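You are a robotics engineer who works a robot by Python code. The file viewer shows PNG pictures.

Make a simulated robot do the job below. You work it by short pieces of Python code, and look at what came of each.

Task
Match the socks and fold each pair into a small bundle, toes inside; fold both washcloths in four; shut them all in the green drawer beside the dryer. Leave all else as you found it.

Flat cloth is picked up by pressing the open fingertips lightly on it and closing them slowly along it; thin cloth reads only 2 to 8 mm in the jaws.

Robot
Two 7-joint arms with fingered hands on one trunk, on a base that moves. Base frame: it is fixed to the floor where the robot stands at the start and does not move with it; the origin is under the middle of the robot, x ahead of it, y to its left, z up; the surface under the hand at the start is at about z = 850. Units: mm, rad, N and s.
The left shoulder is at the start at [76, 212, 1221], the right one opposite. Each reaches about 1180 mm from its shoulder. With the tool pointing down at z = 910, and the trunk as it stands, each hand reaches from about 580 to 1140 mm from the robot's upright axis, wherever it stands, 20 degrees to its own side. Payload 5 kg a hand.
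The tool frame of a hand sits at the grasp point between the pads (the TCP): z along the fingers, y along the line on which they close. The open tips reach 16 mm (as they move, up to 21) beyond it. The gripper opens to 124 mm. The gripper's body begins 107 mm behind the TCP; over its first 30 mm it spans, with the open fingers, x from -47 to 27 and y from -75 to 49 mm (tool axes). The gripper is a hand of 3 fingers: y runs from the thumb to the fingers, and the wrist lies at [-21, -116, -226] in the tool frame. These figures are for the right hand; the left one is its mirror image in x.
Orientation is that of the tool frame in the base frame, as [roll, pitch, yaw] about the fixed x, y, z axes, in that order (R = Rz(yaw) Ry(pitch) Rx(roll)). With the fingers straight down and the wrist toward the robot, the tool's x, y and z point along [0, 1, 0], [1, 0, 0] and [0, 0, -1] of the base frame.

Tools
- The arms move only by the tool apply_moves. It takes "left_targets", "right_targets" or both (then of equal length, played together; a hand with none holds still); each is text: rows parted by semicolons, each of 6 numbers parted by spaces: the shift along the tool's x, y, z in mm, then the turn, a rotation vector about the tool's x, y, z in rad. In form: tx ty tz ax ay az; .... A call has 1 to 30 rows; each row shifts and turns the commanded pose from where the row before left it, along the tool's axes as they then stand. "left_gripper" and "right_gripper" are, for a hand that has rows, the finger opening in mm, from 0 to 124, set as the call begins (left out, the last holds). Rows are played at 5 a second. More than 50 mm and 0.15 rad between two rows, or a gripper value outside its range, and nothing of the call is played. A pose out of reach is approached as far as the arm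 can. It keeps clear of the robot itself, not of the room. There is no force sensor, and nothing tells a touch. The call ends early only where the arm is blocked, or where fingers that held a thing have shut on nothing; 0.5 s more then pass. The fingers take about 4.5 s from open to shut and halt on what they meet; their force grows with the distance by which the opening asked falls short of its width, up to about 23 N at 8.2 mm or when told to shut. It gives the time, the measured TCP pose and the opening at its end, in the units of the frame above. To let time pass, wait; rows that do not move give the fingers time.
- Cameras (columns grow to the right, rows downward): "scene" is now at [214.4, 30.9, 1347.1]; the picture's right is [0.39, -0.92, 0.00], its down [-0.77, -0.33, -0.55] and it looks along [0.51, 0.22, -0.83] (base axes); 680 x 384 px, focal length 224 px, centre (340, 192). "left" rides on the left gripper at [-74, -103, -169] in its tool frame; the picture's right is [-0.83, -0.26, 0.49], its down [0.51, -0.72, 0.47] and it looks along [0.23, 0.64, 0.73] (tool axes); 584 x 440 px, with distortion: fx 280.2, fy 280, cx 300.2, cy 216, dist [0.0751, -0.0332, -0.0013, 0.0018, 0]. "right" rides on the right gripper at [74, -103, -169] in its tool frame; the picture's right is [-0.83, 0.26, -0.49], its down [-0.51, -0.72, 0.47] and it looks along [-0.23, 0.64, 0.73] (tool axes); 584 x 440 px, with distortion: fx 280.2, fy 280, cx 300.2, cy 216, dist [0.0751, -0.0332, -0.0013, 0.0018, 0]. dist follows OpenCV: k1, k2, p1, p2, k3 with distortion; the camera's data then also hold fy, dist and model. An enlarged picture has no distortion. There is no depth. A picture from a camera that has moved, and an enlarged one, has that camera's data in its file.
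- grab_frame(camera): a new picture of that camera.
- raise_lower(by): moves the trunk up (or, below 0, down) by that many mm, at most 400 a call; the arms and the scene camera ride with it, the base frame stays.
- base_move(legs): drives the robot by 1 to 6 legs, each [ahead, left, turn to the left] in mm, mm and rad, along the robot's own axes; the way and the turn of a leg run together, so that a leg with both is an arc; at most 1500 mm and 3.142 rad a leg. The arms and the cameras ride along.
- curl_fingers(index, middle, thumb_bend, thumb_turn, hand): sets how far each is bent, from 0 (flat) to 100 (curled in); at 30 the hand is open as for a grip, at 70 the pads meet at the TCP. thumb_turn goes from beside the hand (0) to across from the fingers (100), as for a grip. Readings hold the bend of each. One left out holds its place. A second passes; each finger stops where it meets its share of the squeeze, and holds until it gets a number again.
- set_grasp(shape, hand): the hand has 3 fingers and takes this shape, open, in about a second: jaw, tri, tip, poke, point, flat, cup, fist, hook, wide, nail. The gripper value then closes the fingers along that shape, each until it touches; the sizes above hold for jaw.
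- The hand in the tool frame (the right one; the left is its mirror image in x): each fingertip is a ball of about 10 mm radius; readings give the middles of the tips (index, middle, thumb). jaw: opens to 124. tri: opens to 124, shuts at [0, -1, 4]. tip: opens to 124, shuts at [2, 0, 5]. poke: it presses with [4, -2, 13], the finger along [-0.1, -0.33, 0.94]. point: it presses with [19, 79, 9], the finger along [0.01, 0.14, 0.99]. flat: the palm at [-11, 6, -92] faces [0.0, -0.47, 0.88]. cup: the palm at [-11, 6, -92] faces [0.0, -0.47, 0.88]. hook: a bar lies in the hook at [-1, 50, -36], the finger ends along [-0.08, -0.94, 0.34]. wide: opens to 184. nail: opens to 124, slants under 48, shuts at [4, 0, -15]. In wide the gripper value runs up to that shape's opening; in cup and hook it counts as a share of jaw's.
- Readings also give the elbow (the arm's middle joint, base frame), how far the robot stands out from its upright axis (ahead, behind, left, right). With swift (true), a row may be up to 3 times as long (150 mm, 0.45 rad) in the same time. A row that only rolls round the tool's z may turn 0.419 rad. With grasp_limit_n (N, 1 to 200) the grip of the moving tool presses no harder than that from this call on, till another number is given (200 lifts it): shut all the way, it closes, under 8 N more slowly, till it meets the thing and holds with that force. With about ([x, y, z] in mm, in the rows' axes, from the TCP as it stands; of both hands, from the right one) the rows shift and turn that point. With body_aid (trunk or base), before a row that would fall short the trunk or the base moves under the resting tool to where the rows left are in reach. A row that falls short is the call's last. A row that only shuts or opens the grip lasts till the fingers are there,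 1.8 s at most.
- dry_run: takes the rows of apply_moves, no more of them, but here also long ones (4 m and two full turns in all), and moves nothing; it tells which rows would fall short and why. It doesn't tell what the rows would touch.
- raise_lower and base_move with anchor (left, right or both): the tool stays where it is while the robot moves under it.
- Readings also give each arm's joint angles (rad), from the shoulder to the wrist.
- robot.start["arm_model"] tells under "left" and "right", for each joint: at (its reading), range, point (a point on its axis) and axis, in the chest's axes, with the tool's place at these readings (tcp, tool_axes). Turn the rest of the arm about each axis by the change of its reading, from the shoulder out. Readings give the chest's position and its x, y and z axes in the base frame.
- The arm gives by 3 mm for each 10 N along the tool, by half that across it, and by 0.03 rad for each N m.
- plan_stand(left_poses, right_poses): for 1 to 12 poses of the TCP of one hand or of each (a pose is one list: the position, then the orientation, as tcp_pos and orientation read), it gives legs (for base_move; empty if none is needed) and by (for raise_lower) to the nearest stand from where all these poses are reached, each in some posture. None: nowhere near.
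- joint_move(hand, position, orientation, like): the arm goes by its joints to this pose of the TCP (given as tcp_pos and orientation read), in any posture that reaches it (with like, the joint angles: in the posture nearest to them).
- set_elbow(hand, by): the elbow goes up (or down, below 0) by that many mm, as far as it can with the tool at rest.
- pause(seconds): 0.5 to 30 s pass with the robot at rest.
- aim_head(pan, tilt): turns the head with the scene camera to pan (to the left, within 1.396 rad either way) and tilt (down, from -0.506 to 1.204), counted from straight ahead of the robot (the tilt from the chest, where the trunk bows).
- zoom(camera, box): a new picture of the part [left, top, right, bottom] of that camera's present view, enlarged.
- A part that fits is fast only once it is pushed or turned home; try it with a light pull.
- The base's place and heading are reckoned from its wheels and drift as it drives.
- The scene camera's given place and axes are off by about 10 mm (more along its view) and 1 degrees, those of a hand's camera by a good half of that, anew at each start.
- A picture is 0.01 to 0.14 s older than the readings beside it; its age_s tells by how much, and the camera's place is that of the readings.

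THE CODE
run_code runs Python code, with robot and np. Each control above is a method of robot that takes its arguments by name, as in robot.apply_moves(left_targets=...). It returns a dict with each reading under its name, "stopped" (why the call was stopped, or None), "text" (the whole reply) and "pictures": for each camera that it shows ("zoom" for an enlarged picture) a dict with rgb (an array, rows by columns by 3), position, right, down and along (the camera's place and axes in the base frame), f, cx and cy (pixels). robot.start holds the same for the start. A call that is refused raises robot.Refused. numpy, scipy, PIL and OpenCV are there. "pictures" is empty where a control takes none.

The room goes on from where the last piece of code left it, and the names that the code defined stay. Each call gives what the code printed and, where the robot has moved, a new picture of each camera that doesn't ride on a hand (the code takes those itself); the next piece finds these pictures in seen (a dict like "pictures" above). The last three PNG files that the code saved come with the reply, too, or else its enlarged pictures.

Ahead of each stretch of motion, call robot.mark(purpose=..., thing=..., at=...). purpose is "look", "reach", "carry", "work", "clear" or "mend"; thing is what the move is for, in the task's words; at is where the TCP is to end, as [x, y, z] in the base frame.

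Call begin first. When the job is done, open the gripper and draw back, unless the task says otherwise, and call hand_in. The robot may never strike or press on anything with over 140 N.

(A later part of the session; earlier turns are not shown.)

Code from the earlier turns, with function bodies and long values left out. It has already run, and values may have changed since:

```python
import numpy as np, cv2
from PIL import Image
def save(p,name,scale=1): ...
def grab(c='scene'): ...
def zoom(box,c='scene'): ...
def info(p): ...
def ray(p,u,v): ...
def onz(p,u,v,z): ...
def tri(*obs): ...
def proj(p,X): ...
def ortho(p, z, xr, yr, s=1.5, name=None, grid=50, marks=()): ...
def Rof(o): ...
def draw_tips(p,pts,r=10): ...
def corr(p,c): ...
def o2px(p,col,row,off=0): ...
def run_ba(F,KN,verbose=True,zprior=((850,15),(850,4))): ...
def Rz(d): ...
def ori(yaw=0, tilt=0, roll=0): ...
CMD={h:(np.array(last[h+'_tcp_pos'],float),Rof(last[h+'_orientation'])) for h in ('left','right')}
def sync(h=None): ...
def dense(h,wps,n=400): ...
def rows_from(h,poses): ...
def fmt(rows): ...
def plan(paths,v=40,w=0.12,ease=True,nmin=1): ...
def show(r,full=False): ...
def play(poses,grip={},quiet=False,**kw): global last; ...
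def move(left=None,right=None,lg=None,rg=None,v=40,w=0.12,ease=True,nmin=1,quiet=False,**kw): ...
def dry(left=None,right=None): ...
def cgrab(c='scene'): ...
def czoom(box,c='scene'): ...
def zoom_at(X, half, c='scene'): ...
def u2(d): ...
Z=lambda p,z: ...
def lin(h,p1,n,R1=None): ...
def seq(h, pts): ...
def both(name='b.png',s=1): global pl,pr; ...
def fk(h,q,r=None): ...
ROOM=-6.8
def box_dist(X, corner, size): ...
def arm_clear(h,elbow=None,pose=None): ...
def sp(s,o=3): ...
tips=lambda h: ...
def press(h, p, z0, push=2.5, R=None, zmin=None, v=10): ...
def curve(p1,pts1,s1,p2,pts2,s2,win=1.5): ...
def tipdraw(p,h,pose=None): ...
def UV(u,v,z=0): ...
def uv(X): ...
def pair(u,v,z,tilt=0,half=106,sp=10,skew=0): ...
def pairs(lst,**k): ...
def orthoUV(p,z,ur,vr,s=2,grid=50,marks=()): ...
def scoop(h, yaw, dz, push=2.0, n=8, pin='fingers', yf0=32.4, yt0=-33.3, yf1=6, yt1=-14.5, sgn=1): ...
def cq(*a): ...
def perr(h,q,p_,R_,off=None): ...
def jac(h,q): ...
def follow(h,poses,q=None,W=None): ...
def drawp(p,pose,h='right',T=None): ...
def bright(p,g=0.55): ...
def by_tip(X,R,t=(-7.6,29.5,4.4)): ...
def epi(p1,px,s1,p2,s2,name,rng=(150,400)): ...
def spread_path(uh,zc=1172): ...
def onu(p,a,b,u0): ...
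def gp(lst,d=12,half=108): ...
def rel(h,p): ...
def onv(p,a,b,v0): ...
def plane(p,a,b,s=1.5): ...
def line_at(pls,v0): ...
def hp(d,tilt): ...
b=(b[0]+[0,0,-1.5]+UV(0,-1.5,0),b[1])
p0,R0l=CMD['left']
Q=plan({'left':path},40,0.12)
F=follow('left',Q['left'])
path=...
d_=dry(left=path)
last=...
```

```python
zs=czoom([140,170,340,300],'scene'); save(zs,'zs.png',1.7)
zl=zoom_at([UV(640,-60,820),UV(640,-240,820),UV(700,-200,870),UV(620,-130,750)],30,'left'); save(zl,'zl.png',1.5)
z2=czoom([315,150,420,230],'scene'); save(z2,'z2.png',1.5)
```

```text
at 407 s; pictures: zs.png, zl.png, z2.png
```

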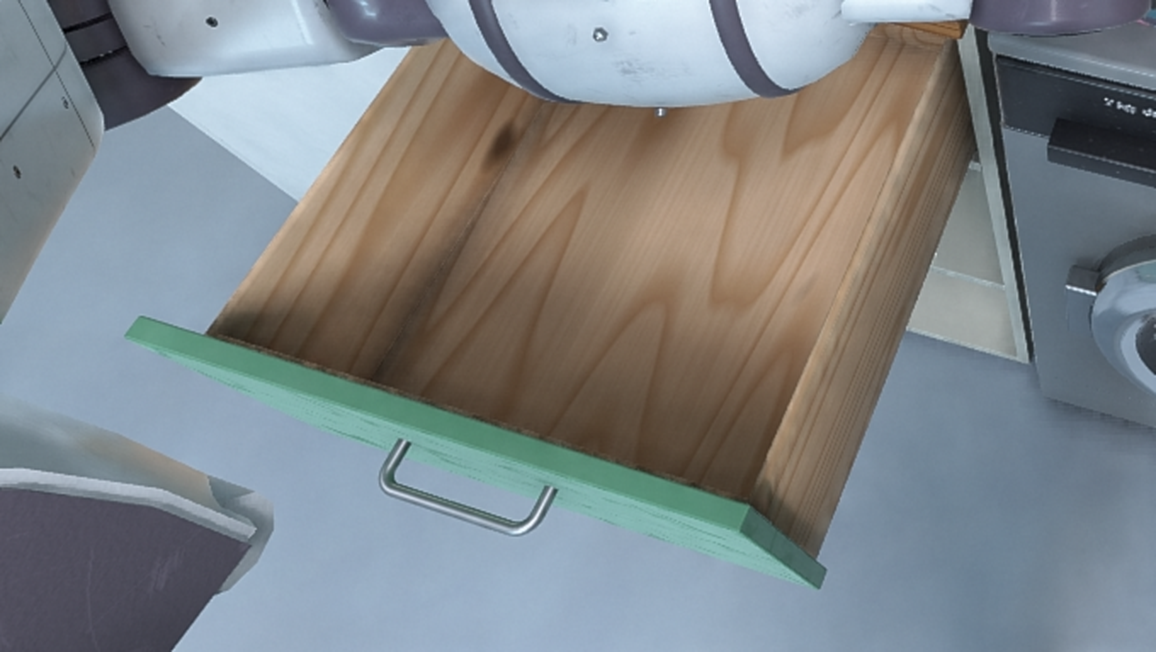

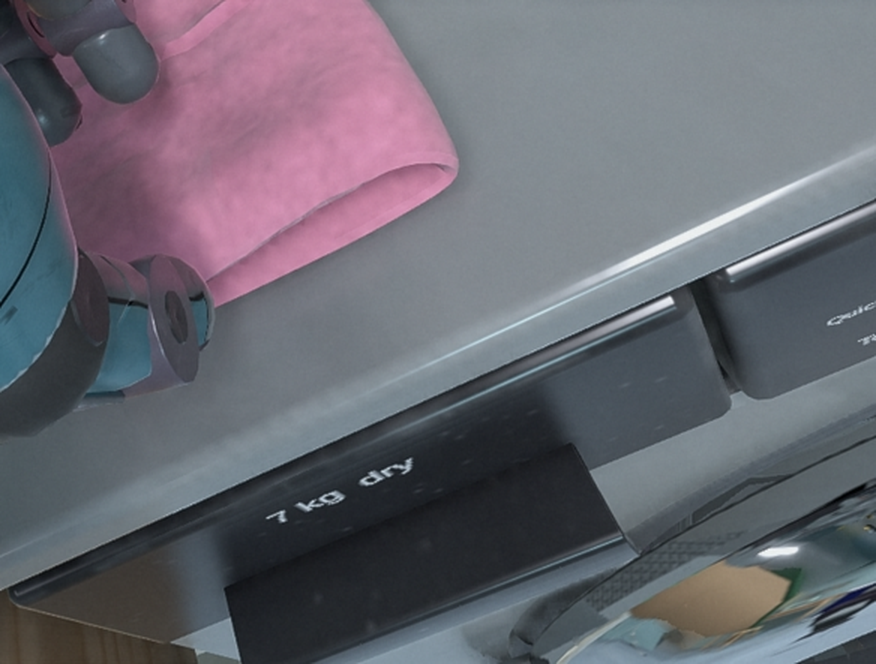

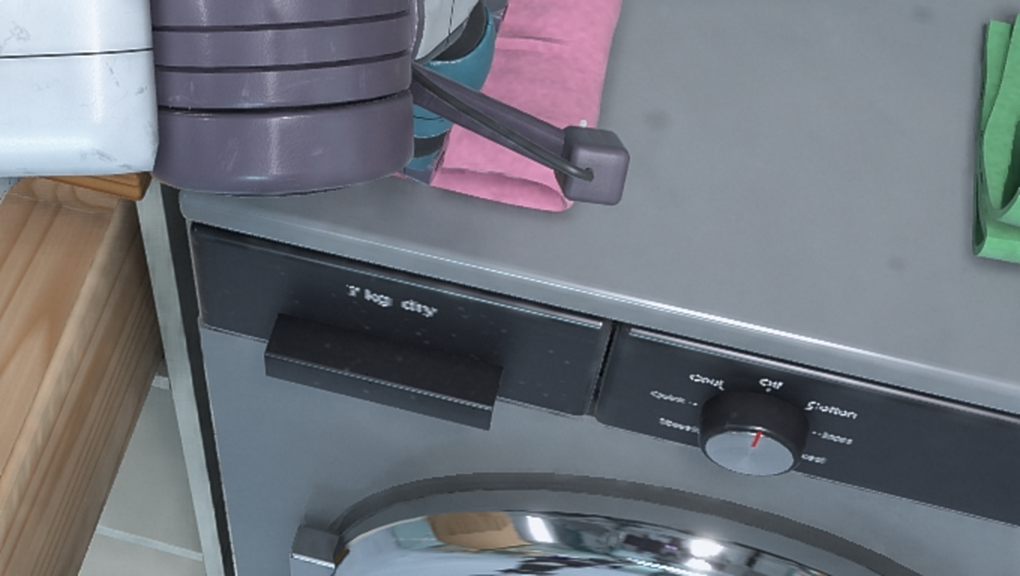

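```python
s=1.7
for z in (812,818,824): print(z,[uv(onz(zs,a/s,b/s,z)).tolist() for a,b in [(125,336),(142,316),(748,506),(740,530)]])
print('handle',[uv(onz(zs,a/s,b/s,744)).tolist() for a,b in [(403,440),(552,488)]])
for z in (760,775,790): print('walls',z,[uv(onz(zs,a/s,b/s,z)).tolist() for a,b in [(207,333),(410,52),(752,503),(945,60),(762,505),(958,55)]])
for z in (610,625,640,655): print('floor-left',z,[uv(onz(zs,a/s,b/s,z)).tolist() for a,b in [(375,375),(460,240),(540,110)]],'outer bottom right',[uv(onz(zs,a/s,b/s,z)).tolist() for a,b in [(820,555),(975,150)]], 'front BR',uv(onz(zs,820/s,588/s,z)))
for n,a,b in [('panel top R',(602,326),(672,300)),('tank base R',(502,367),(571,444)),('tank tip R',(493,406),(625,538)),('tank base L',(280,315),(226,586)),('panel bottom',(590,415),(728,412))]:
    X,e=tri((z2,a[0]/1.5,a[1]/1.5),(zl,b[0]/1.5,b[1]/1.5)); print(n,uv(X),e)
print('top edge',[uv(onz(zl,a/1.5,b/1.5,848)).tolist() for a,b in [(450,357),(720,215)]])
print('pink near edge',[uv(onz(zl,a/1.5,b/1.5,858)).tolist() for a,b in [(225,302),(340,240),(450,183)]],[uv(onz(zl,a/1.5,b/1.5,875)).tolist() for a,b in [(225,268),(340,197),(430,163)]])
```

```text
812 [[302.0, 447.4, 812.0], [316.3, 446.5, 812.0], [319.3, 20.2, 812.0], [305.8, 18.8, 812.0]]
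818 [[301.4, 441.5, 818.0], [315.6, 440.6, 818.0], [318.6, 18.1, 818.0], [305.2, 16.7, 818.0]]
824 [[300.8, 435.6, 824.0], [314.8, 434.7, 824.0], [317.8, 15.9, 824.0], [304.6, 14.6, 824.0]]
handle [[301.3, 283.1, 744.0], [302.0, 171.3, 744.0]]
walls 760 [[324.9, 445.7, 760.0], [567.3, 448.8, 760.0], [328.2, 37.0, 760.0], [677.4, 37.1, 760.0], [328.8, 30.4, 760.0], [684.7, 28.9, 760.0]]
walls 775 [[323.1, 431.9, 775.0], [560.5, 435.0, 775.0], [326.2, 31.7, 775.0], [668.3, 31.8, 775.0], [326.9, 25.3, 775.0], [675.4, 23.8, 775.0]]
walls 790 [[321.2, 418.2, 790.0], [553.6, 421.2, 790.0], [324.3, 26.4, 790.0], [659.2, 26.6, 790.0], [325.0, 20.1, 790.0], [666.1, 18.7, 790.0]]
floor-left 610 [[352.1, 426.6, 610.0], [476.3, 428.0, 610.0], [612.8, 431.2, 610.0]] outer bottom right [[327.6, 25.2, 610.0], [684.4, 30.0, 610.0]] front BR [306.7  16.  610. ]
floor-left 625 [[350.1, 415.5, 625.0], [472.2, 416.9, 625.0], [606.3, 420.1, 625.0]] outer bottom right [[326.1, 21.0, 625.0], [676.7, 25.7, 625.0]] front BR [305.5  12.  625. ]
floor-left 640 [[348.1, 404.5, 640.0], [468.1, 405.9, 640.0], [599.8, 409.0, 640.0]] outer bottom right [[324.5, 16.9, 640.0], [669.0, 21.5, 640.0]] front BR [304.3   8.  640. ]
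floor-left 655 [[346.1, 393.4, 655.0], [464.0, 394.8, 655.0], [593.4, 397.8, 655.0]] outer bottom right [[322.9, 12.7, 655.0], [661.3, 17.2, 655.0]] front BR [303.   4. 655.]
panel top R [ 650.1 -226.7  824.1] [0.0, 0.0]
tank base R [ 644.2 -184.3  773.2] [0.6, 0.6]
tank tip R [ 618.4 -185.4  778.3] [0.7, 0.7]
tank base L [644.4 -66.2 769.3] [0.5, 0.5]
panel bottom [ 645.8 -230.2  743.3] [2.2, 2.2]
top edge [[649.2, -174.4, 848.0], [653.9, -244.3, 848.0]]
pink near edge [[682.4, -125.5, 858.0], [684.0, -162.3, 858.0], [684.8, -195.2, 858.0]] [[681.4, -134.3, 875.0], [684.9, -170.0, 875.0], [682.1, -194.1, 875.0]]
at 407 s; pictures: none, as the robot has not moved
```

```python
TF=lambda op: (3.5,op/2+10.3,4.8)     # middle of the two left fingertips for an opening
VP=-133; OP=54
R8=ori(ROOM,7)
p1,_=by_tip(UV(734,VP,884),R8,TF(OP)); p2,_=by_tip(UV(734,VP,872),R8,TF(OP))
robot.mark(purpose='reach',thing='pink washcloth',at=p2.tolist())
r=move(left=[(p1,R8)],lg=OP,v=12,nmin=4,quiet=True)
zc=press('left',p2,p2[2],zmin=p2[2]-5,v=6); show(last); print([uv(t).tolist() for t in tips('left')])
zl=zoom_at([UV(720,VP,865)],90,'left'); save(zl,'zl.png',1.4)
```

```text
z cmd 872.2184950188663 meas 873.4
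t=409.8 stopped=None
 l: [675.7, -217.6, 873.4] err [0.4, 0.4, 1.2] [-0.001, -0.002, -0.001] open 53.0 tips [[-9.0, 36.7, 5.3], [16.0, 36.8, 4.4], [0.5, -37.9, 3.7]] elb [415.0, 245.8, 1098.0]
 r: [635.1, -760.2, 1080.3] err [0.7, 0.3, 0.3] [-0.0, -0.001, -0.004] open 27.2 tips [[9.4, 22.6, 5.3], [-14.6, 22.9, 3.9], [0.1, -24.1, 4.0]] elb [83.0, -886.1, 1118.8]
  ! left joints allow a turn about the tool's z of: [4.363, -0.873]
[[733.8, -145.0, 872.7], [733.8, -120.0, 873.5], [659.6, -135.6, 865.1]]
at 410 s; pictures: scene, zl.png
```

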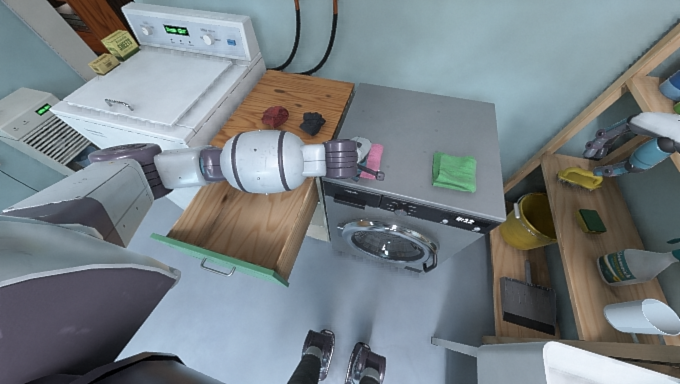

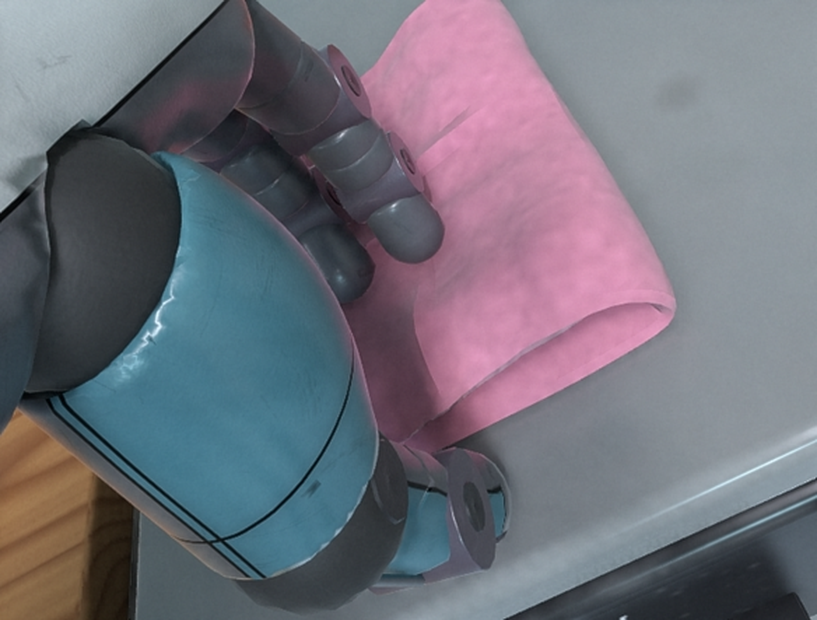

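```python
robot.mark(purpose='reach',thing='pink washcloth, draw it over the edge',at=UV(625,VP,850).tolist())
r=play({'left':[by_tip(UV(734,VP,869.8),R8,TF(OP))]},quiet=True); print(r['left_tcp_pos'][2]-CMD['left'][0][2])
us=[730,721,709,696,683,671,662,656,653,652,652,652]; ts=[7,7,7,8,11,16,23,30,37,43,48,50]; zs_=[869.8]*7+[870,870.5,871,871.5,872]
poses=[by_tip(UV(u_,VP,z_),ori(ROOM,t_),TF(OP)) for u_,t_,z_ in zip(us,ts,zs_)]
r=play({'left':poses}); print([uv(t).tolist() for t in tips('left')],arm_clear('left'))
zl=zoom_at([UV(650,VP,860)],90,'left'); save(zl,'zl.png',1.4)
zs=zoom_at([UV(670,VP,860)],130,'scene'); save(zs,'zs.png',1.4)
```

```text
2.2815049811337076
t=413.5 stopped=None
 l: [603.1, -209.5, 848.0] err [-0.7, -0.0, 1.5] [-0.001, -0.002, -0.005] open 53.5 tips [[-8.4, 36.2, 5.1], [14.4, 35.6, 4.3], [0.5, -37.9, 3.7]] elb [316.0, 263.1, 1030.2]
 r: [635.2, -760.1, 1080.5] err [0.8, 0.4, 0.5] [-0.0, -0.001, -0.004] open 27.2 tips [[9.4, 22.6, 5.3], [-14.6, 22.9, 3.9], [0.1, -24.1, 4.0]] elb [83.0, -885.8, 1120.2]
  ! left joints allow a turn about the tool's z of: [5.061, -3.142]
[[650.8, -144.8, 872.5], [649.8, -122.0, 872.5], [602.2, -136.3, 816.6]] {'washer': 310, 'cab': 239, 'dryer': 190, 'sink': 477, 'shelf': 805}
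at 414 s; pictures: scene, zl.png, zs.png
```

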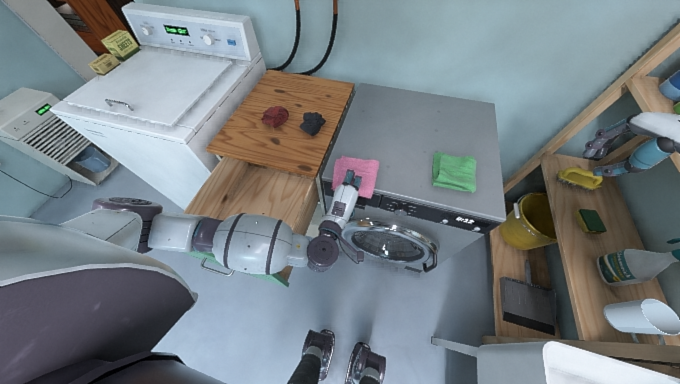

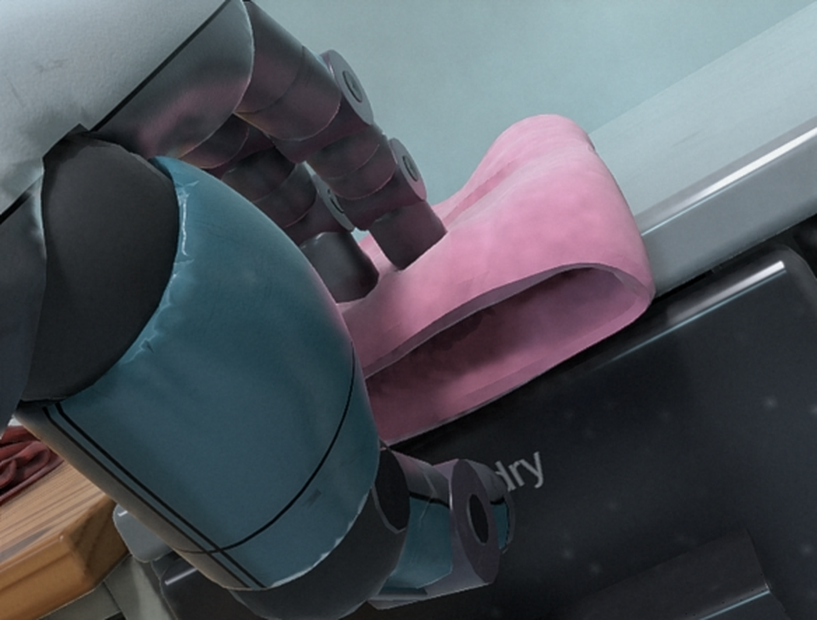

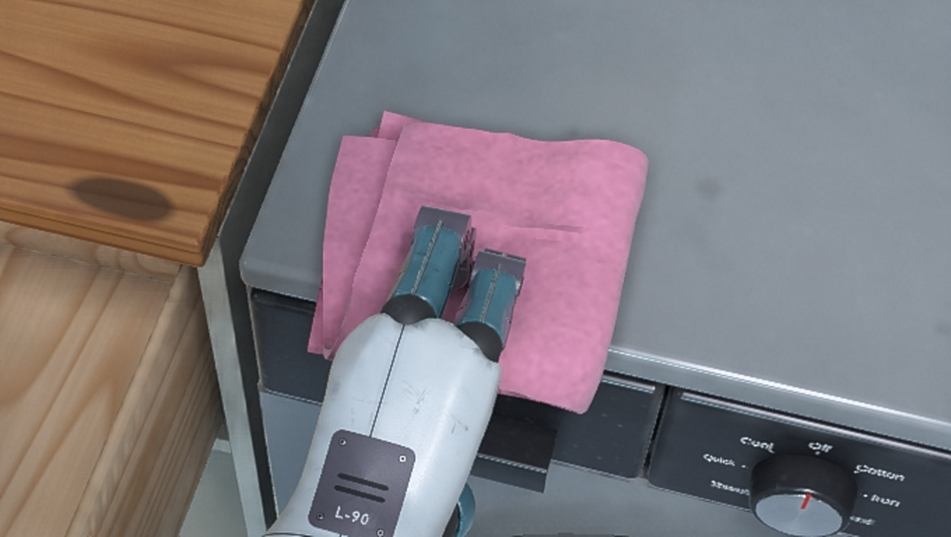

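```python
R50=ori(ROOM,50); poses=[]
for i in range(1,13):
    fo=min(1,max(0,(i-0.3)/9.5)); X=UV(652-3*min(1,i/8),VP,872+9*min(1,i/9))
    poses.append(by_tip(X,R50,(3.5,37.3+(11-37.3)*fo,4.8)))
r=play({'left':poses},{'left':0}); print(uv(CMD['left'][0]),[uv(t).tolist() for t in tips('left')])
zl=zoom_at([UV(650,VP,870)],80,'left'); save(zl,'zl.png',1.4)
zs=zoom_at([UV(670,VP,860)],130,'scene'); save(zs,'zs.png',1.4)
carry=[(UV(640,VP,915),ori(ROOM,40)),(UV(630,-105,980),ori(ROOM,14)),(UV(570,80,965),ori(ROOM,-8)),(UV(450,290,950),ori(ROOM,-26)),(UV(400,318,830),ori(ROOM,-33))]
layd=[(UV(398,318,735),ori(ROOM,-35)),(UV(425,318,690),ori(ROOM,-40)),(UV(462,318,645),ori(ROOM,-46))]
dry(left=carry+layd+[(UV(510,318,660),ori(ROOM,-36))])
Q=plan({'left':carry+layd},40,0.12); F=follow('left',Q['left'])
for k in range(0,len(F),3): print(uv(Q['left'][k][0]).round(),F[k][0].round(2),uv(F[k][1]).round(),sorted(arm_clear('left',F[k][1],Q['left'][k]).items(),key=lambda x:x[1])[:2])
```

```text
t=416.3 stopped=None
 l: [617.1, -210.7, 876.0] err [-0.5, 0.4, 0.3] [0.002, -0.001, -0.004] open 0.0 tips [[-11.2, 6.6, 5.7], [15.7, 8.2, 5.5], [-0.1, -18.7, 5.0]] elb [323.0, 267.0, 1038.2]
 r: [635.2, -760.1, 1080.4] err [0.8, 0.4, 0.4] [-0.0, -0.001, -0.004] open 27.2 tips [[9.4, 22.6, 5.3], [-14.6, 22.9, 3.9], [0.1, -24.1, 4.0]] elb [83.0, -885.8, 1120.2]
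  ! left joints allow a turn about the tool's z of: [5.061, -3.142]
[ 638.3 -136.5  875.7] [[646.3, -147.3, 877.4], [647.2, -120.4, 878.7], [629.5, -136.3, 858.5]]
every row is in reach
left fingertips at the last pose, as now bent (base frame): [[545.0, 251.0, 652.0], [548.0, 270.0, 652.0], [527.0, 259.0, 667.0]]
[ 639. -136.  887.] [ 0.77  0.84 -1.45  2.2  -0.9  -1.37  1.69] [ 294.  307. 1044.] [('dryer', 190), ('cab', 237)]
[ 638. -126.  950.] [ 0.91  0.9  -1.33  2.4  -0.31 -1.44  1.46] [ 325.  327. 1091.] [('dryer', 250), ('cab', 275)]
[627. -95. 980.] [ 1.05  0.97 -1.2   2.44  0.25 -1.49  1.33] [ 342.  349. 1142.] [('washer', 283), ('dryer', 302)]
[593.  15. 970.] [ 1.05  1.26 -1.13  2.42  0.61 -1.28  1.22] [ 260.  418. 1228.] [('dryer', 319), ('cab', 324)]
[548. 130. 962.] [ 1.03  1.52 -1.13  2.35  0.92 -1.07  0.98] [ 171.  450. 1315.] [('cab', 332), ('dryer', 359)]
[488. 241. 957.] [ 0.99  1.74 -1.16  2.25  1.2  -0.92  0.67] [  99.  450. 1390.] [('washer', 307), ('cab', 345)]
[435. 300. 935.] [ 0.95  1.82 -1.22  2.17  1.35 -0.89  0.47] [  78.  445. 1416.] [('washer', 272), ('cab', 337)]
[400. 318. 819.] [ 0.85  1.69 -1.34  2.03  1.25 -0.8   0.48] [ 116.  452. 1366.] [('washer', 198), ('cab', 250)]
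[409. 318. 710.] [ 0.81  1.48 -1.39  1.81  1.22 -0.8   0.46] [ 169.  446. 1279.] [('washer', 145), ('cab', 157)]
[462. 318. 645.] [ 0.86  1.24 -1.38  1.5   1.33 -0.98  0.31] [ 234.  415. 1192.] [('cab', 46), ('washer', 89)]
at 417 s; pictures: scene, zl.png, zs.png
```

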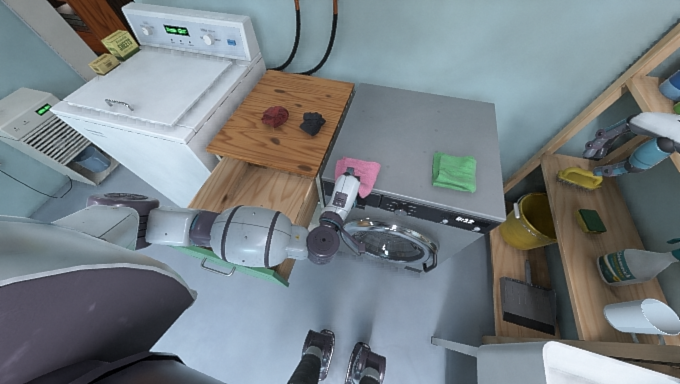

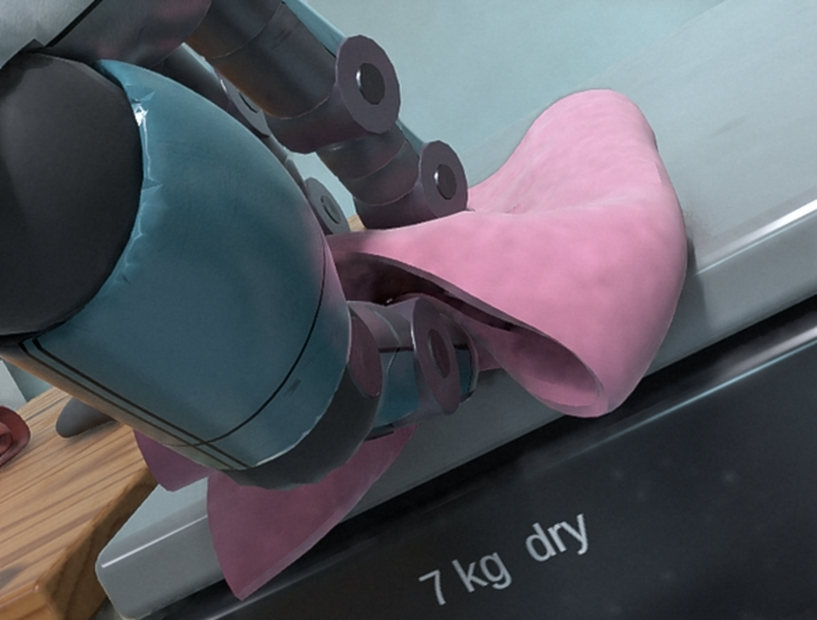

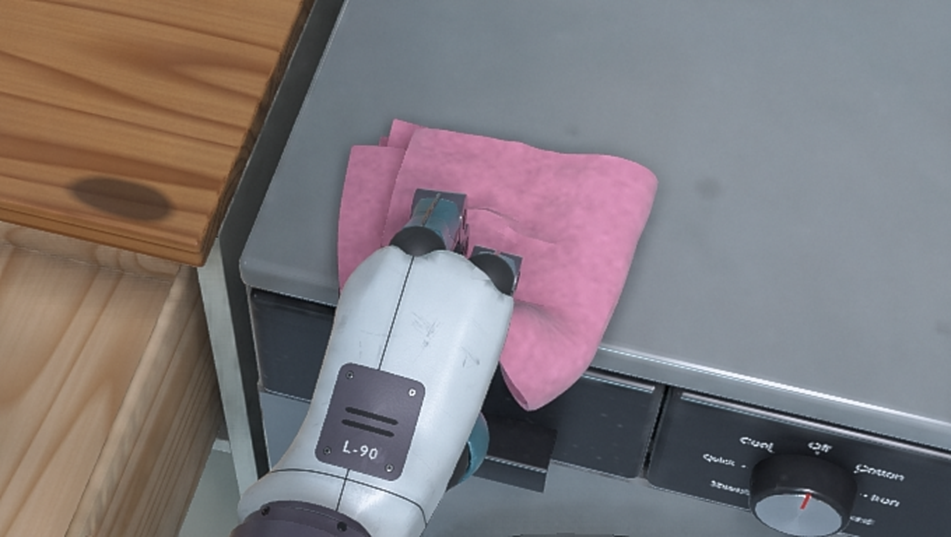

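```python
robot.mark(purpose='carry',thing='pink washcloth',at=UV(462,318,645).tolist())
r=move(left=carry[:-1]+[(UV(410,318,850),ori(ROOM,-33))],v=24,w=0.085,grasp_limit_n=6); print(arm_clear('left'))
zs=zoom_at([UV(410,318,850),UV(400,318,650)],140,'scene'); save(zs,'zs.png',1.4)
pl=cgrab('left'); save(pl,'l.png',1.6)
```

```text
t=425.4 stopped=None
 l: [444.3, 267.6, 850.3] err [-0.5, 0.4, 0.3] [0.006, 0.001, -0.002] open 0.0 tips [[-7.7, 1.7, 4.5], [16.0, 2.4, 4.8], [1.3, -23.1, 5.3]] elb [161.9, 435.1, 1379.0]
 r: [635.4, -760.1, 1080.6] err [1.0, 0.4, 0.6] [-0.0, -0.001, -0.004] open 27.2 tips [[9.4, 22.6, 5.3], [-14.6, 22.9, 3.9], [0.1, -24.1, 4.0]] elb [83.2, -885.9, 1119.8]
  ! left joints allow a turn about the tool's z of: [3.316, -2.443]
{'washer': 208, 'cab': 267, 'dryer': 414, 'sink': 957, 'shelf': 1259}
at 426 s; pictures: scene, zs.png, l.png
```

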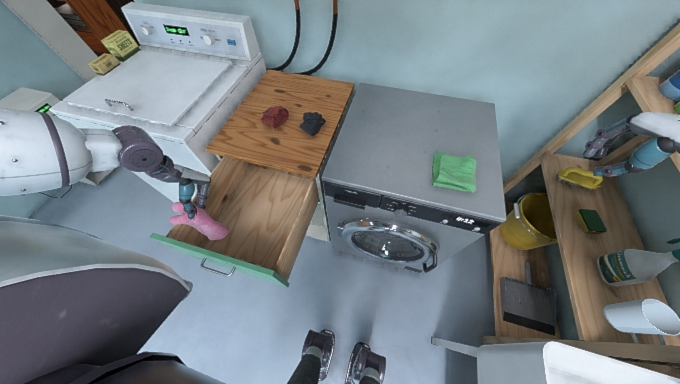

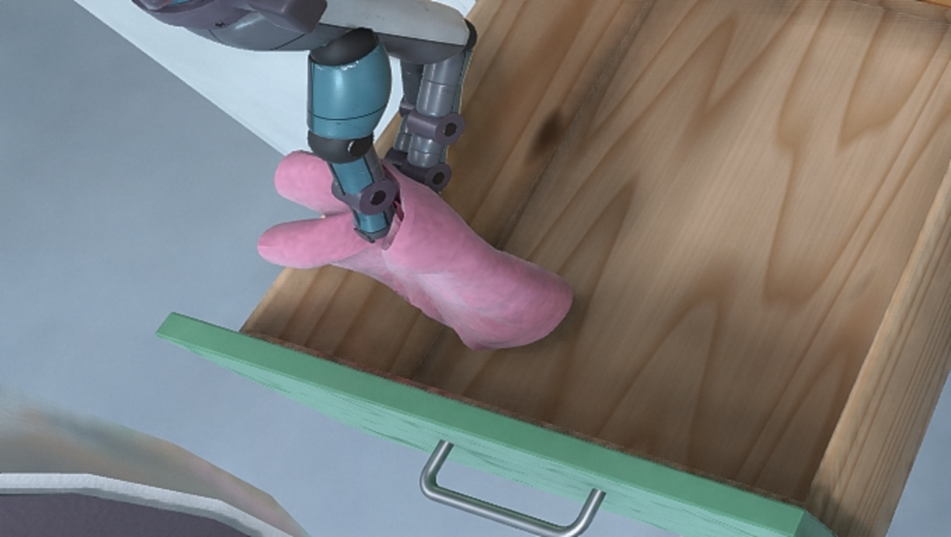

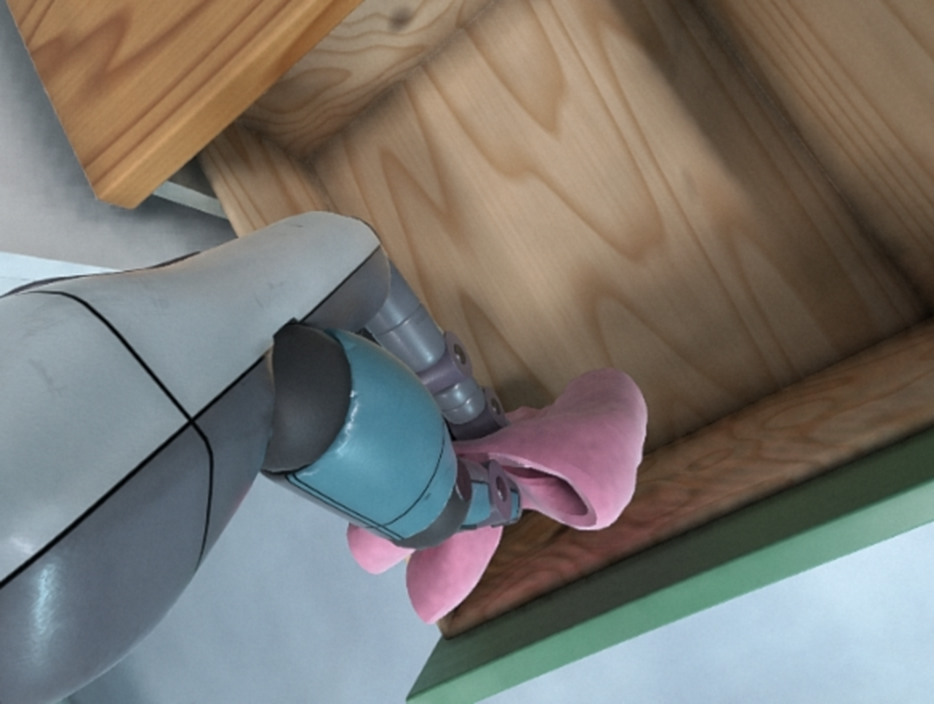

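```python
s=1.6
for z in (605,615,625): print(z,'front',[uv(onz(pl,a/s,b/s,z)).tolist() for a,b in [(660,447),(925,318)]],'right',[uv(onz(pl,a/s,b/s,z)).tolist() for a,b in [(700,5),(850,215)]],'rearL',uv(onz(pl,308/s,162/s,z)))
print('inner board top',[uv(onz(pl,a/s,b/s,775)).tolist() for a,b in [(445,635),(700,530),(930,428)]], 'wall', [uv(onz(pl,a/s,b/s,775)).tolist() for a,b in [(200,155),(235,122)]])
print('top edge',[uv(onz(pl,a/s,b/s,820)).tolist() for a,b in [(137,207),(360,5)]])
zl=zoom_at([UV(400,318,800)],85,'left'); save(bright(zl,0.8),'zl.png',1.4)
zs=zoom_at([UV(400,318,800)],90,'scene'); save(bright(zs,0.8),'zs.png',1.4)
```

```text
605 front [[322.8, 254.1, 605.0], [326.0, 34.4, 605.0]] right [[644.7, 32.7, 605.0], [423.0, 33.5, 605.0]] rearL [771.3 424.9 605. ]
615 front [[325.1, 253.8, 615.0], [328.2, 39.1, 615.0]] right [[639.8, 37.5, 615.0], [423.1, 38.2, 615.0]] rearL [763.5 420.9 615. ]
625 front [[327.3, 253.6, 625.0], [330.4, 43.8, 625.0]] right [[634.8, 42.2, 625.0], [423.1, 43.0, 625.0]] rearL [755.7 416.8 625. ]
inner board top [[317.0, 425.8, 775.0], [314.2, 255.6, 775.0], [317.3, 139.5, 775.0]] wall [[697.8, 428.9, 775.0], [699.2, 390.8, 775.0]]
top edge [[654.2, 457.4, 820.0], [656.4, 265.7, 820.0]]
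at 426 s; pictures: zl.png, zs.png
```

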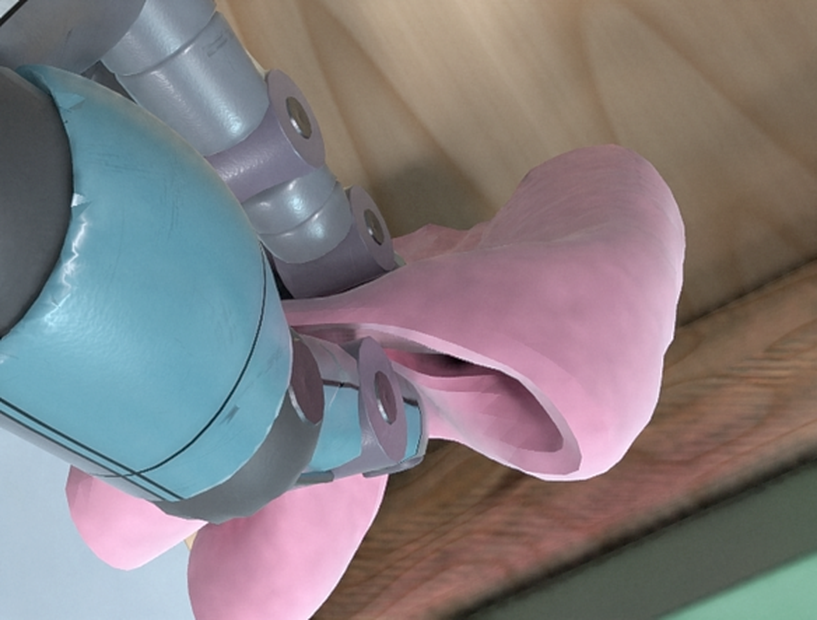

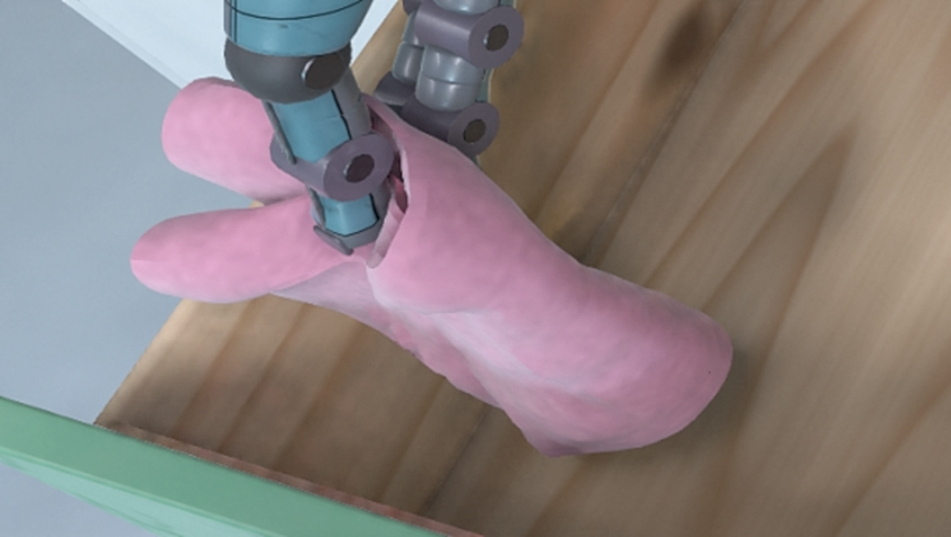

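```python
VD=316
layd=[(UV(392,VD,765),ori(ROOM,-35)),(UV(398,VD,728),ori(ROOM,-37)),(UV(428,VD,706),ori(ROOM,-41)),(UV(457,VD,678),ori(ROOM,-46)),(UV(478,VD,640),ori(ROOM,-50))]
r=move(left=layd,v=14,w=0.08); print(arm_clear('left'))
zs=zoom_at([UV(430,318,640)],120,'scene'); save(bright(zs,0.8),'zs.png',1.4)
pl=cgrab('left'); save(bright(pl,0.8),'l.png',1.6)
```

```text
t=431.0 stopped=None
 l: [511.5, 256.8, 640.4] err [-0.6, -0.4, 0.4] [-0.0, -0.004, 0.002] open 0.0 tips [[-7.6, 1.0, 4.1], [15.2, 2.9, 4.6], [1.3, -23.1, 5.3]] elb [301.0, 367.9, 1173.2]
 r: [635.2, -760.3, 1080.2] err [0.8, 0.2, 0.2] [-0.0, -0.001, -0.004] open 27.2 tips [[9.4, 22.6, 5.3], [-14.6, 22.9, 3.9], [0.1, -24.1, 4.0]] elb [83.2, -885.9, 1119.8]
  ! left joints allow a turn about the tool's z of: [1.571, -2.793]
{'washer': 79, 'cab': 11, 'dryer': 297, 'sink': 948, 'shelf': 1257}
at 431 s; pictures: scene, zs.png, l.png
```

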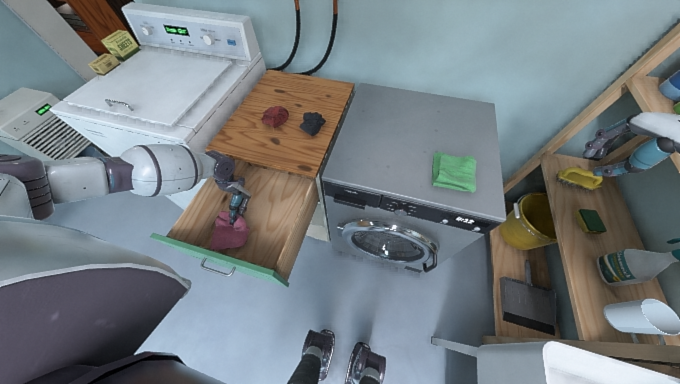

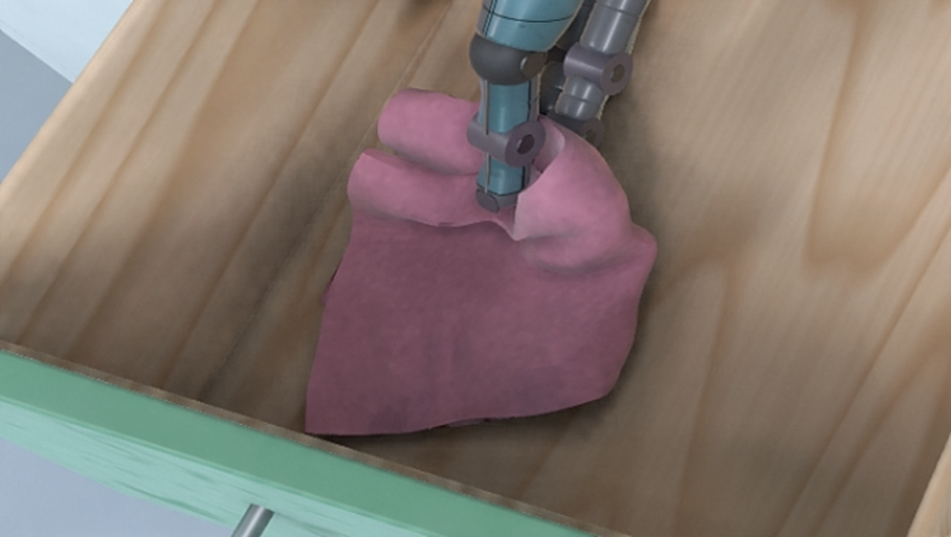

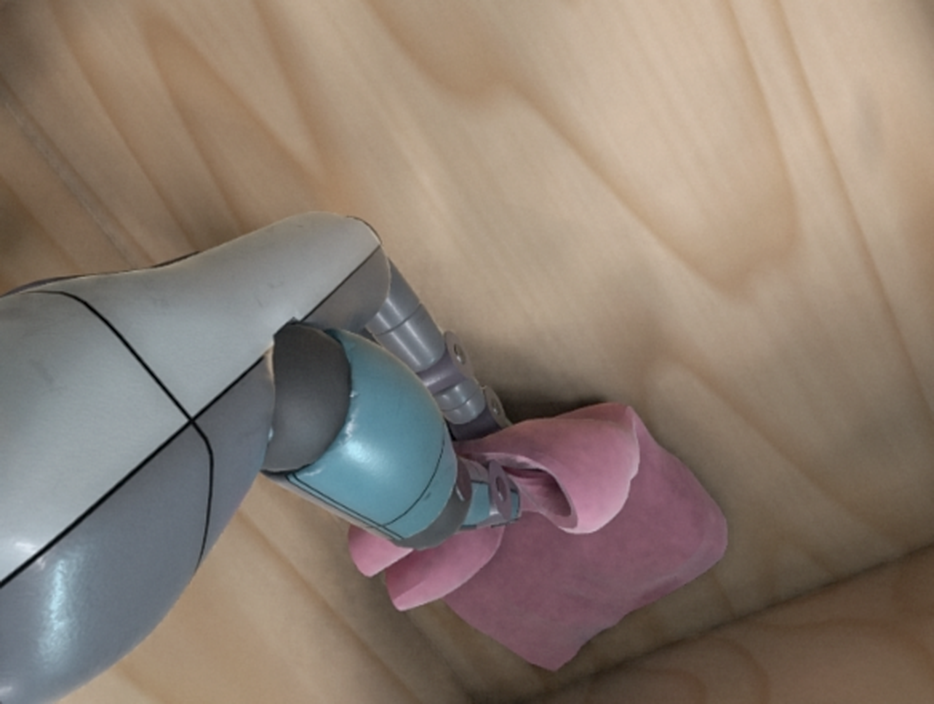

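```python
X,e=tri((zs,717/1.4,258/1.4),(pl,683/1.6,342/1.6)); print('floor',uv(X),e)
X,e=tri((zs,307/1.4,432/1.4),(pl,556/1.6,668/1.6)); print('corner',uv(X),e)
rel=seq('left',[(UV(484,VD,645),2,ori(ROOM,-49)),(UV(496,VD,650),2,ori(ROOM,-45)),(UV(516,VD,648),2,ori(ROOM,-39)),(UV(540,VD,648),2,ori(ROOM,-32)),(UV(548,VD-5,675),2,ori(ROOM,-27)),(UV(530,VD-20,740),2,ori(ROOM,-22)),(UV(520,VD-35,775),2,ori(ROOM,-18))])
robot.mark(purpose='clear',thing='pink washcloth',at=rel[-1][0].tolist())
r=play({'left':rel},{'left':30},grasp_limit_n=200); print(arm_clear('left'))
zs=zoom_at([UV(430,318,630)],120,'scene'); save(bright(zs,0.8),'zs.png',1.4)
pl=cgrab('left'); save(bright(pl,0.8),'l.png',1.6)
```

```text
floor [472.7 219.3 631.1] [5.5, 5.5]
corner [346.2 358.  626. ] [2.9, 2.9]
t=434.5 stopped=None
 l: [549.5, 217.7, 774.7] err [-0.1, 0.2, -0.3] [0.001, -0.002, -0.0] open 31.2 tips [[-8.8, 25.7, 4.9], [15.0, 25.0, 4.6], [-0.1, -26.1, 3.7]] elb [214.1, 426.9, 1298.1]
 r: [635.5, -759.9, 1080.2] err [1.1, 0.6, 0.2] [-0.0, -0.001, -0.004] open 27.2 tips [[9.4, 22.6, 5.3], [-14.6, 22.9, 3.9], [0.1, -24.1, 4.0]] elb [83.2, -885.9, 1119.8]
  ! left joints allow a turn about the tool's z of: [3.316, -2.443]
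{'washer': 168, 'cab': 180, 'dryer': 330, 'sink': 913, 'shelf': 1222}
at 434 s; pictures: scene, zs.png, l.png
```

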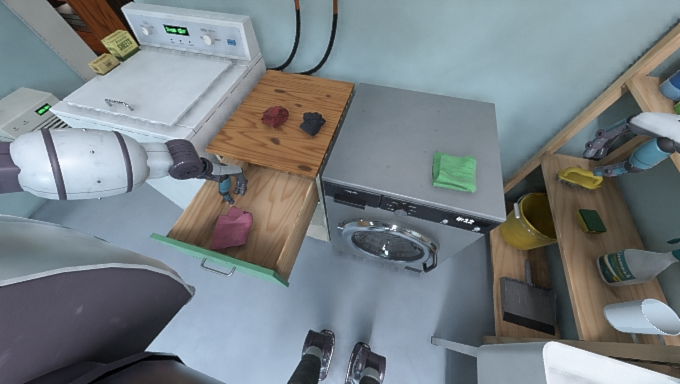

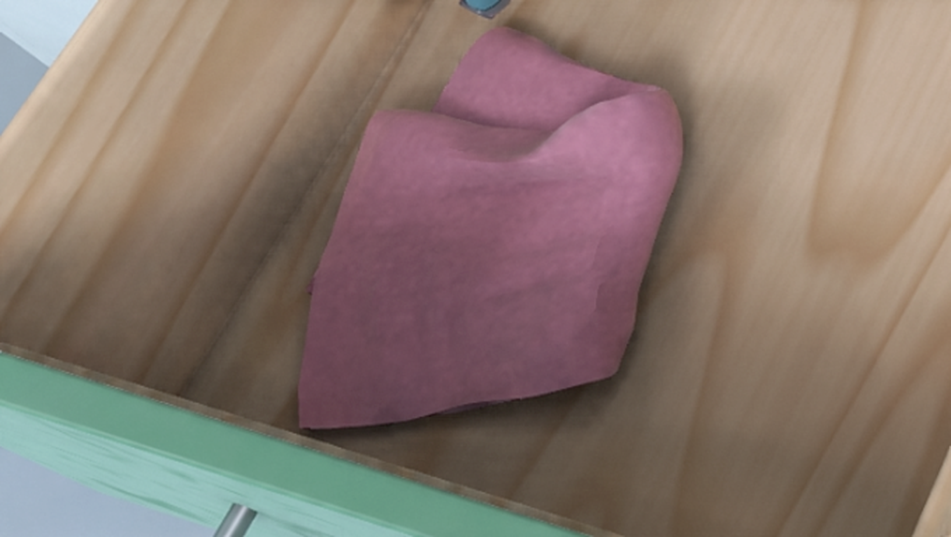

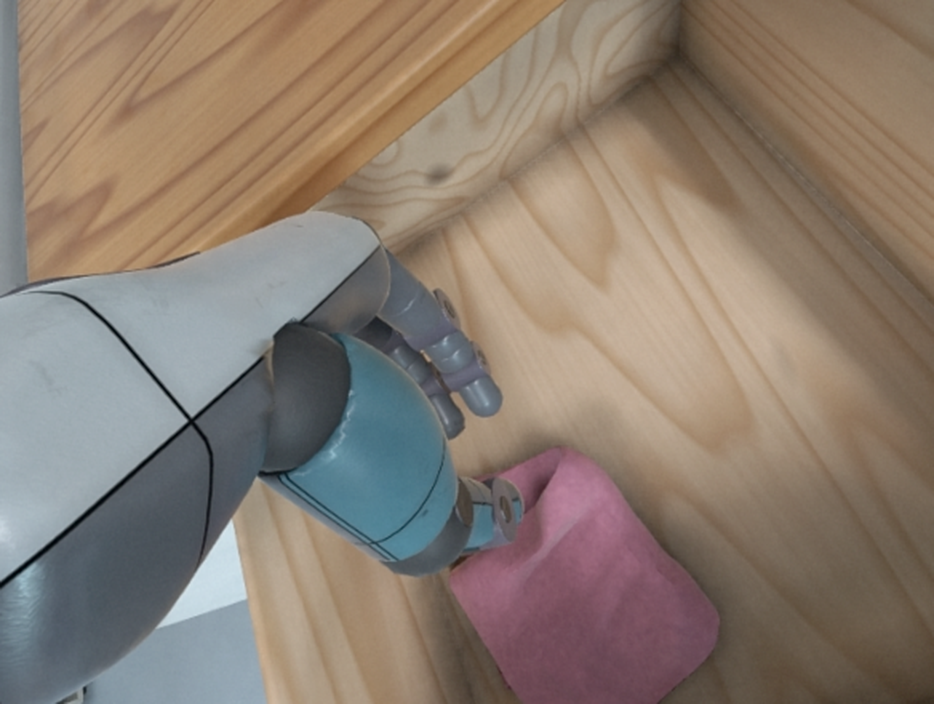

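```python
zl=zoom_at([UV(350,250,625),UV(540,250,625),UV(540,390,625),UV(400,390,625)],30,'left'); save(bright(zl,0.7),'zl.png',1.4)
a=orthoUV(bright(zs,0.7),628,(320,580),(190,440),2.2,25); b=orthoUV(bright(zl,0.7),628,(320,580),(190,440),2.2,25)
Image.fromarray(np.hstack([a,b])).save('a.png')
X,e=tri((zs,725/1.4,255/1.4),(pl,660/1.6,487/1.6)); print(uv(X),e)
X,e=tri((zs,850/1.4,262/1.4),(pl,745/1.6,455/1.6)); print(uv(X),e)
```

```text
[473.1 228.9 610.4] [0.1, 0.1]
[475.8 168.8 626.8] [6.4, 6.4]
at 434 s; pictures: zl.png, a.png
```

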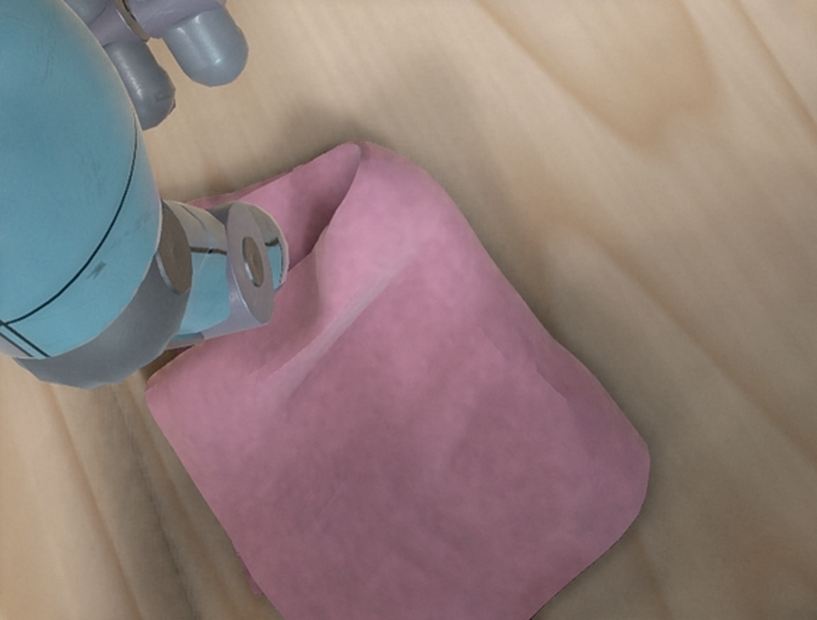

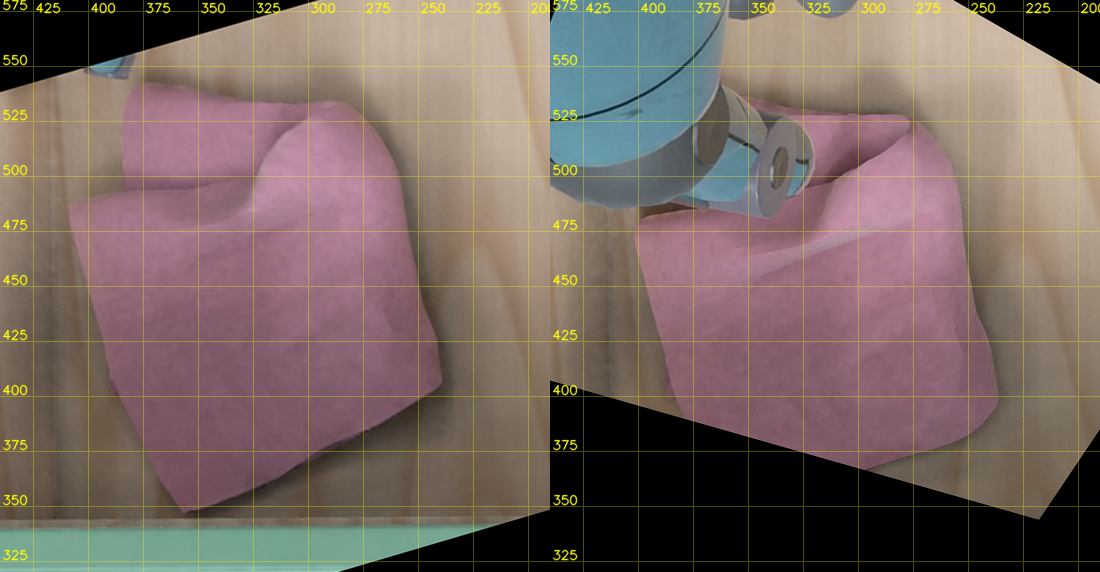

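```python
zs=zoom_at([UV(480,340,630)],75,'scene'); save(bright(zs,0.65),'zs.png',1.5)
zl=zoom_at([UV(480,340,630)],75,'left'); save(bright(zl,0.65),'zl.png',1.5)
```

```text
at 434 s; pictures: zs.png, zl.png
```

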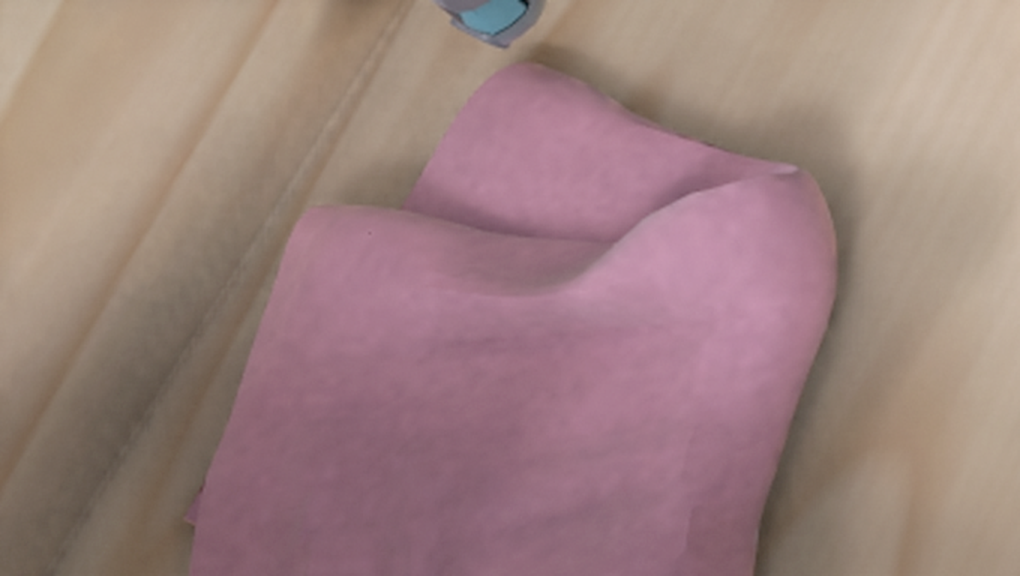

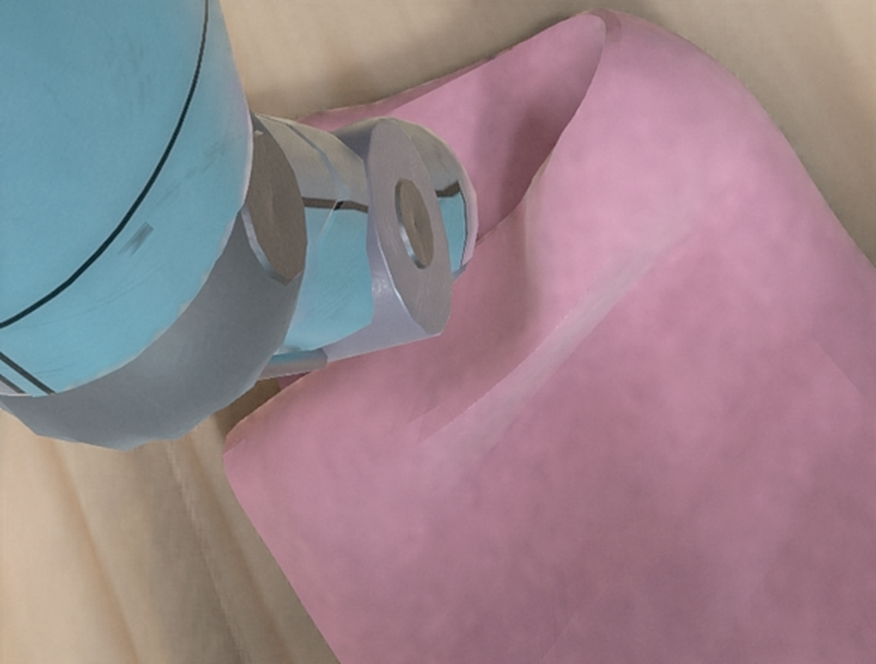

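```python
for n,a,b in [('far right',(798,170),(605,20)),('upper far left',(305,212),(226,445)),('ridge',(580,282),(535,335)),('notch',(618,243),(500,222))]:
    X,e=tri((zs,a[0]/1.5,a[1]/1.5),(zl,b[0]/1.5,b[1]/1.5)); print(n,uv(X),e)
print([uv(onz(zs,a/1.5,b/1.5,622)).tolist() for a,b in [(530,62),(620,105),(720,148),(185,520)]])
print([uv(onz(zl,a/1.5,b/1.5,620)).tolist() for a,b in [(320,112),(450,80)]])
```

```text
far right [521.6 269.2 659.4] [1.4, 1.4]
upper far left [478.6 386.8 654.1] [2.1, 2.1]
ridge [475.9 306.8 663.2] [3.1, 3.1]
notch [495.7 312.1 644.8] [0.1, 0.1]
[[544.8, 378.1, 622.0], [539.9, 347.2, 622.0], [535.8, 314.2, 622.0], [402.1, 393.5, 622.0]]
[[536.7, 349.9, 620.0], [529.3, 316.9, 620.0]]
at 434 s; pictures: none, as the robot has not moved
```

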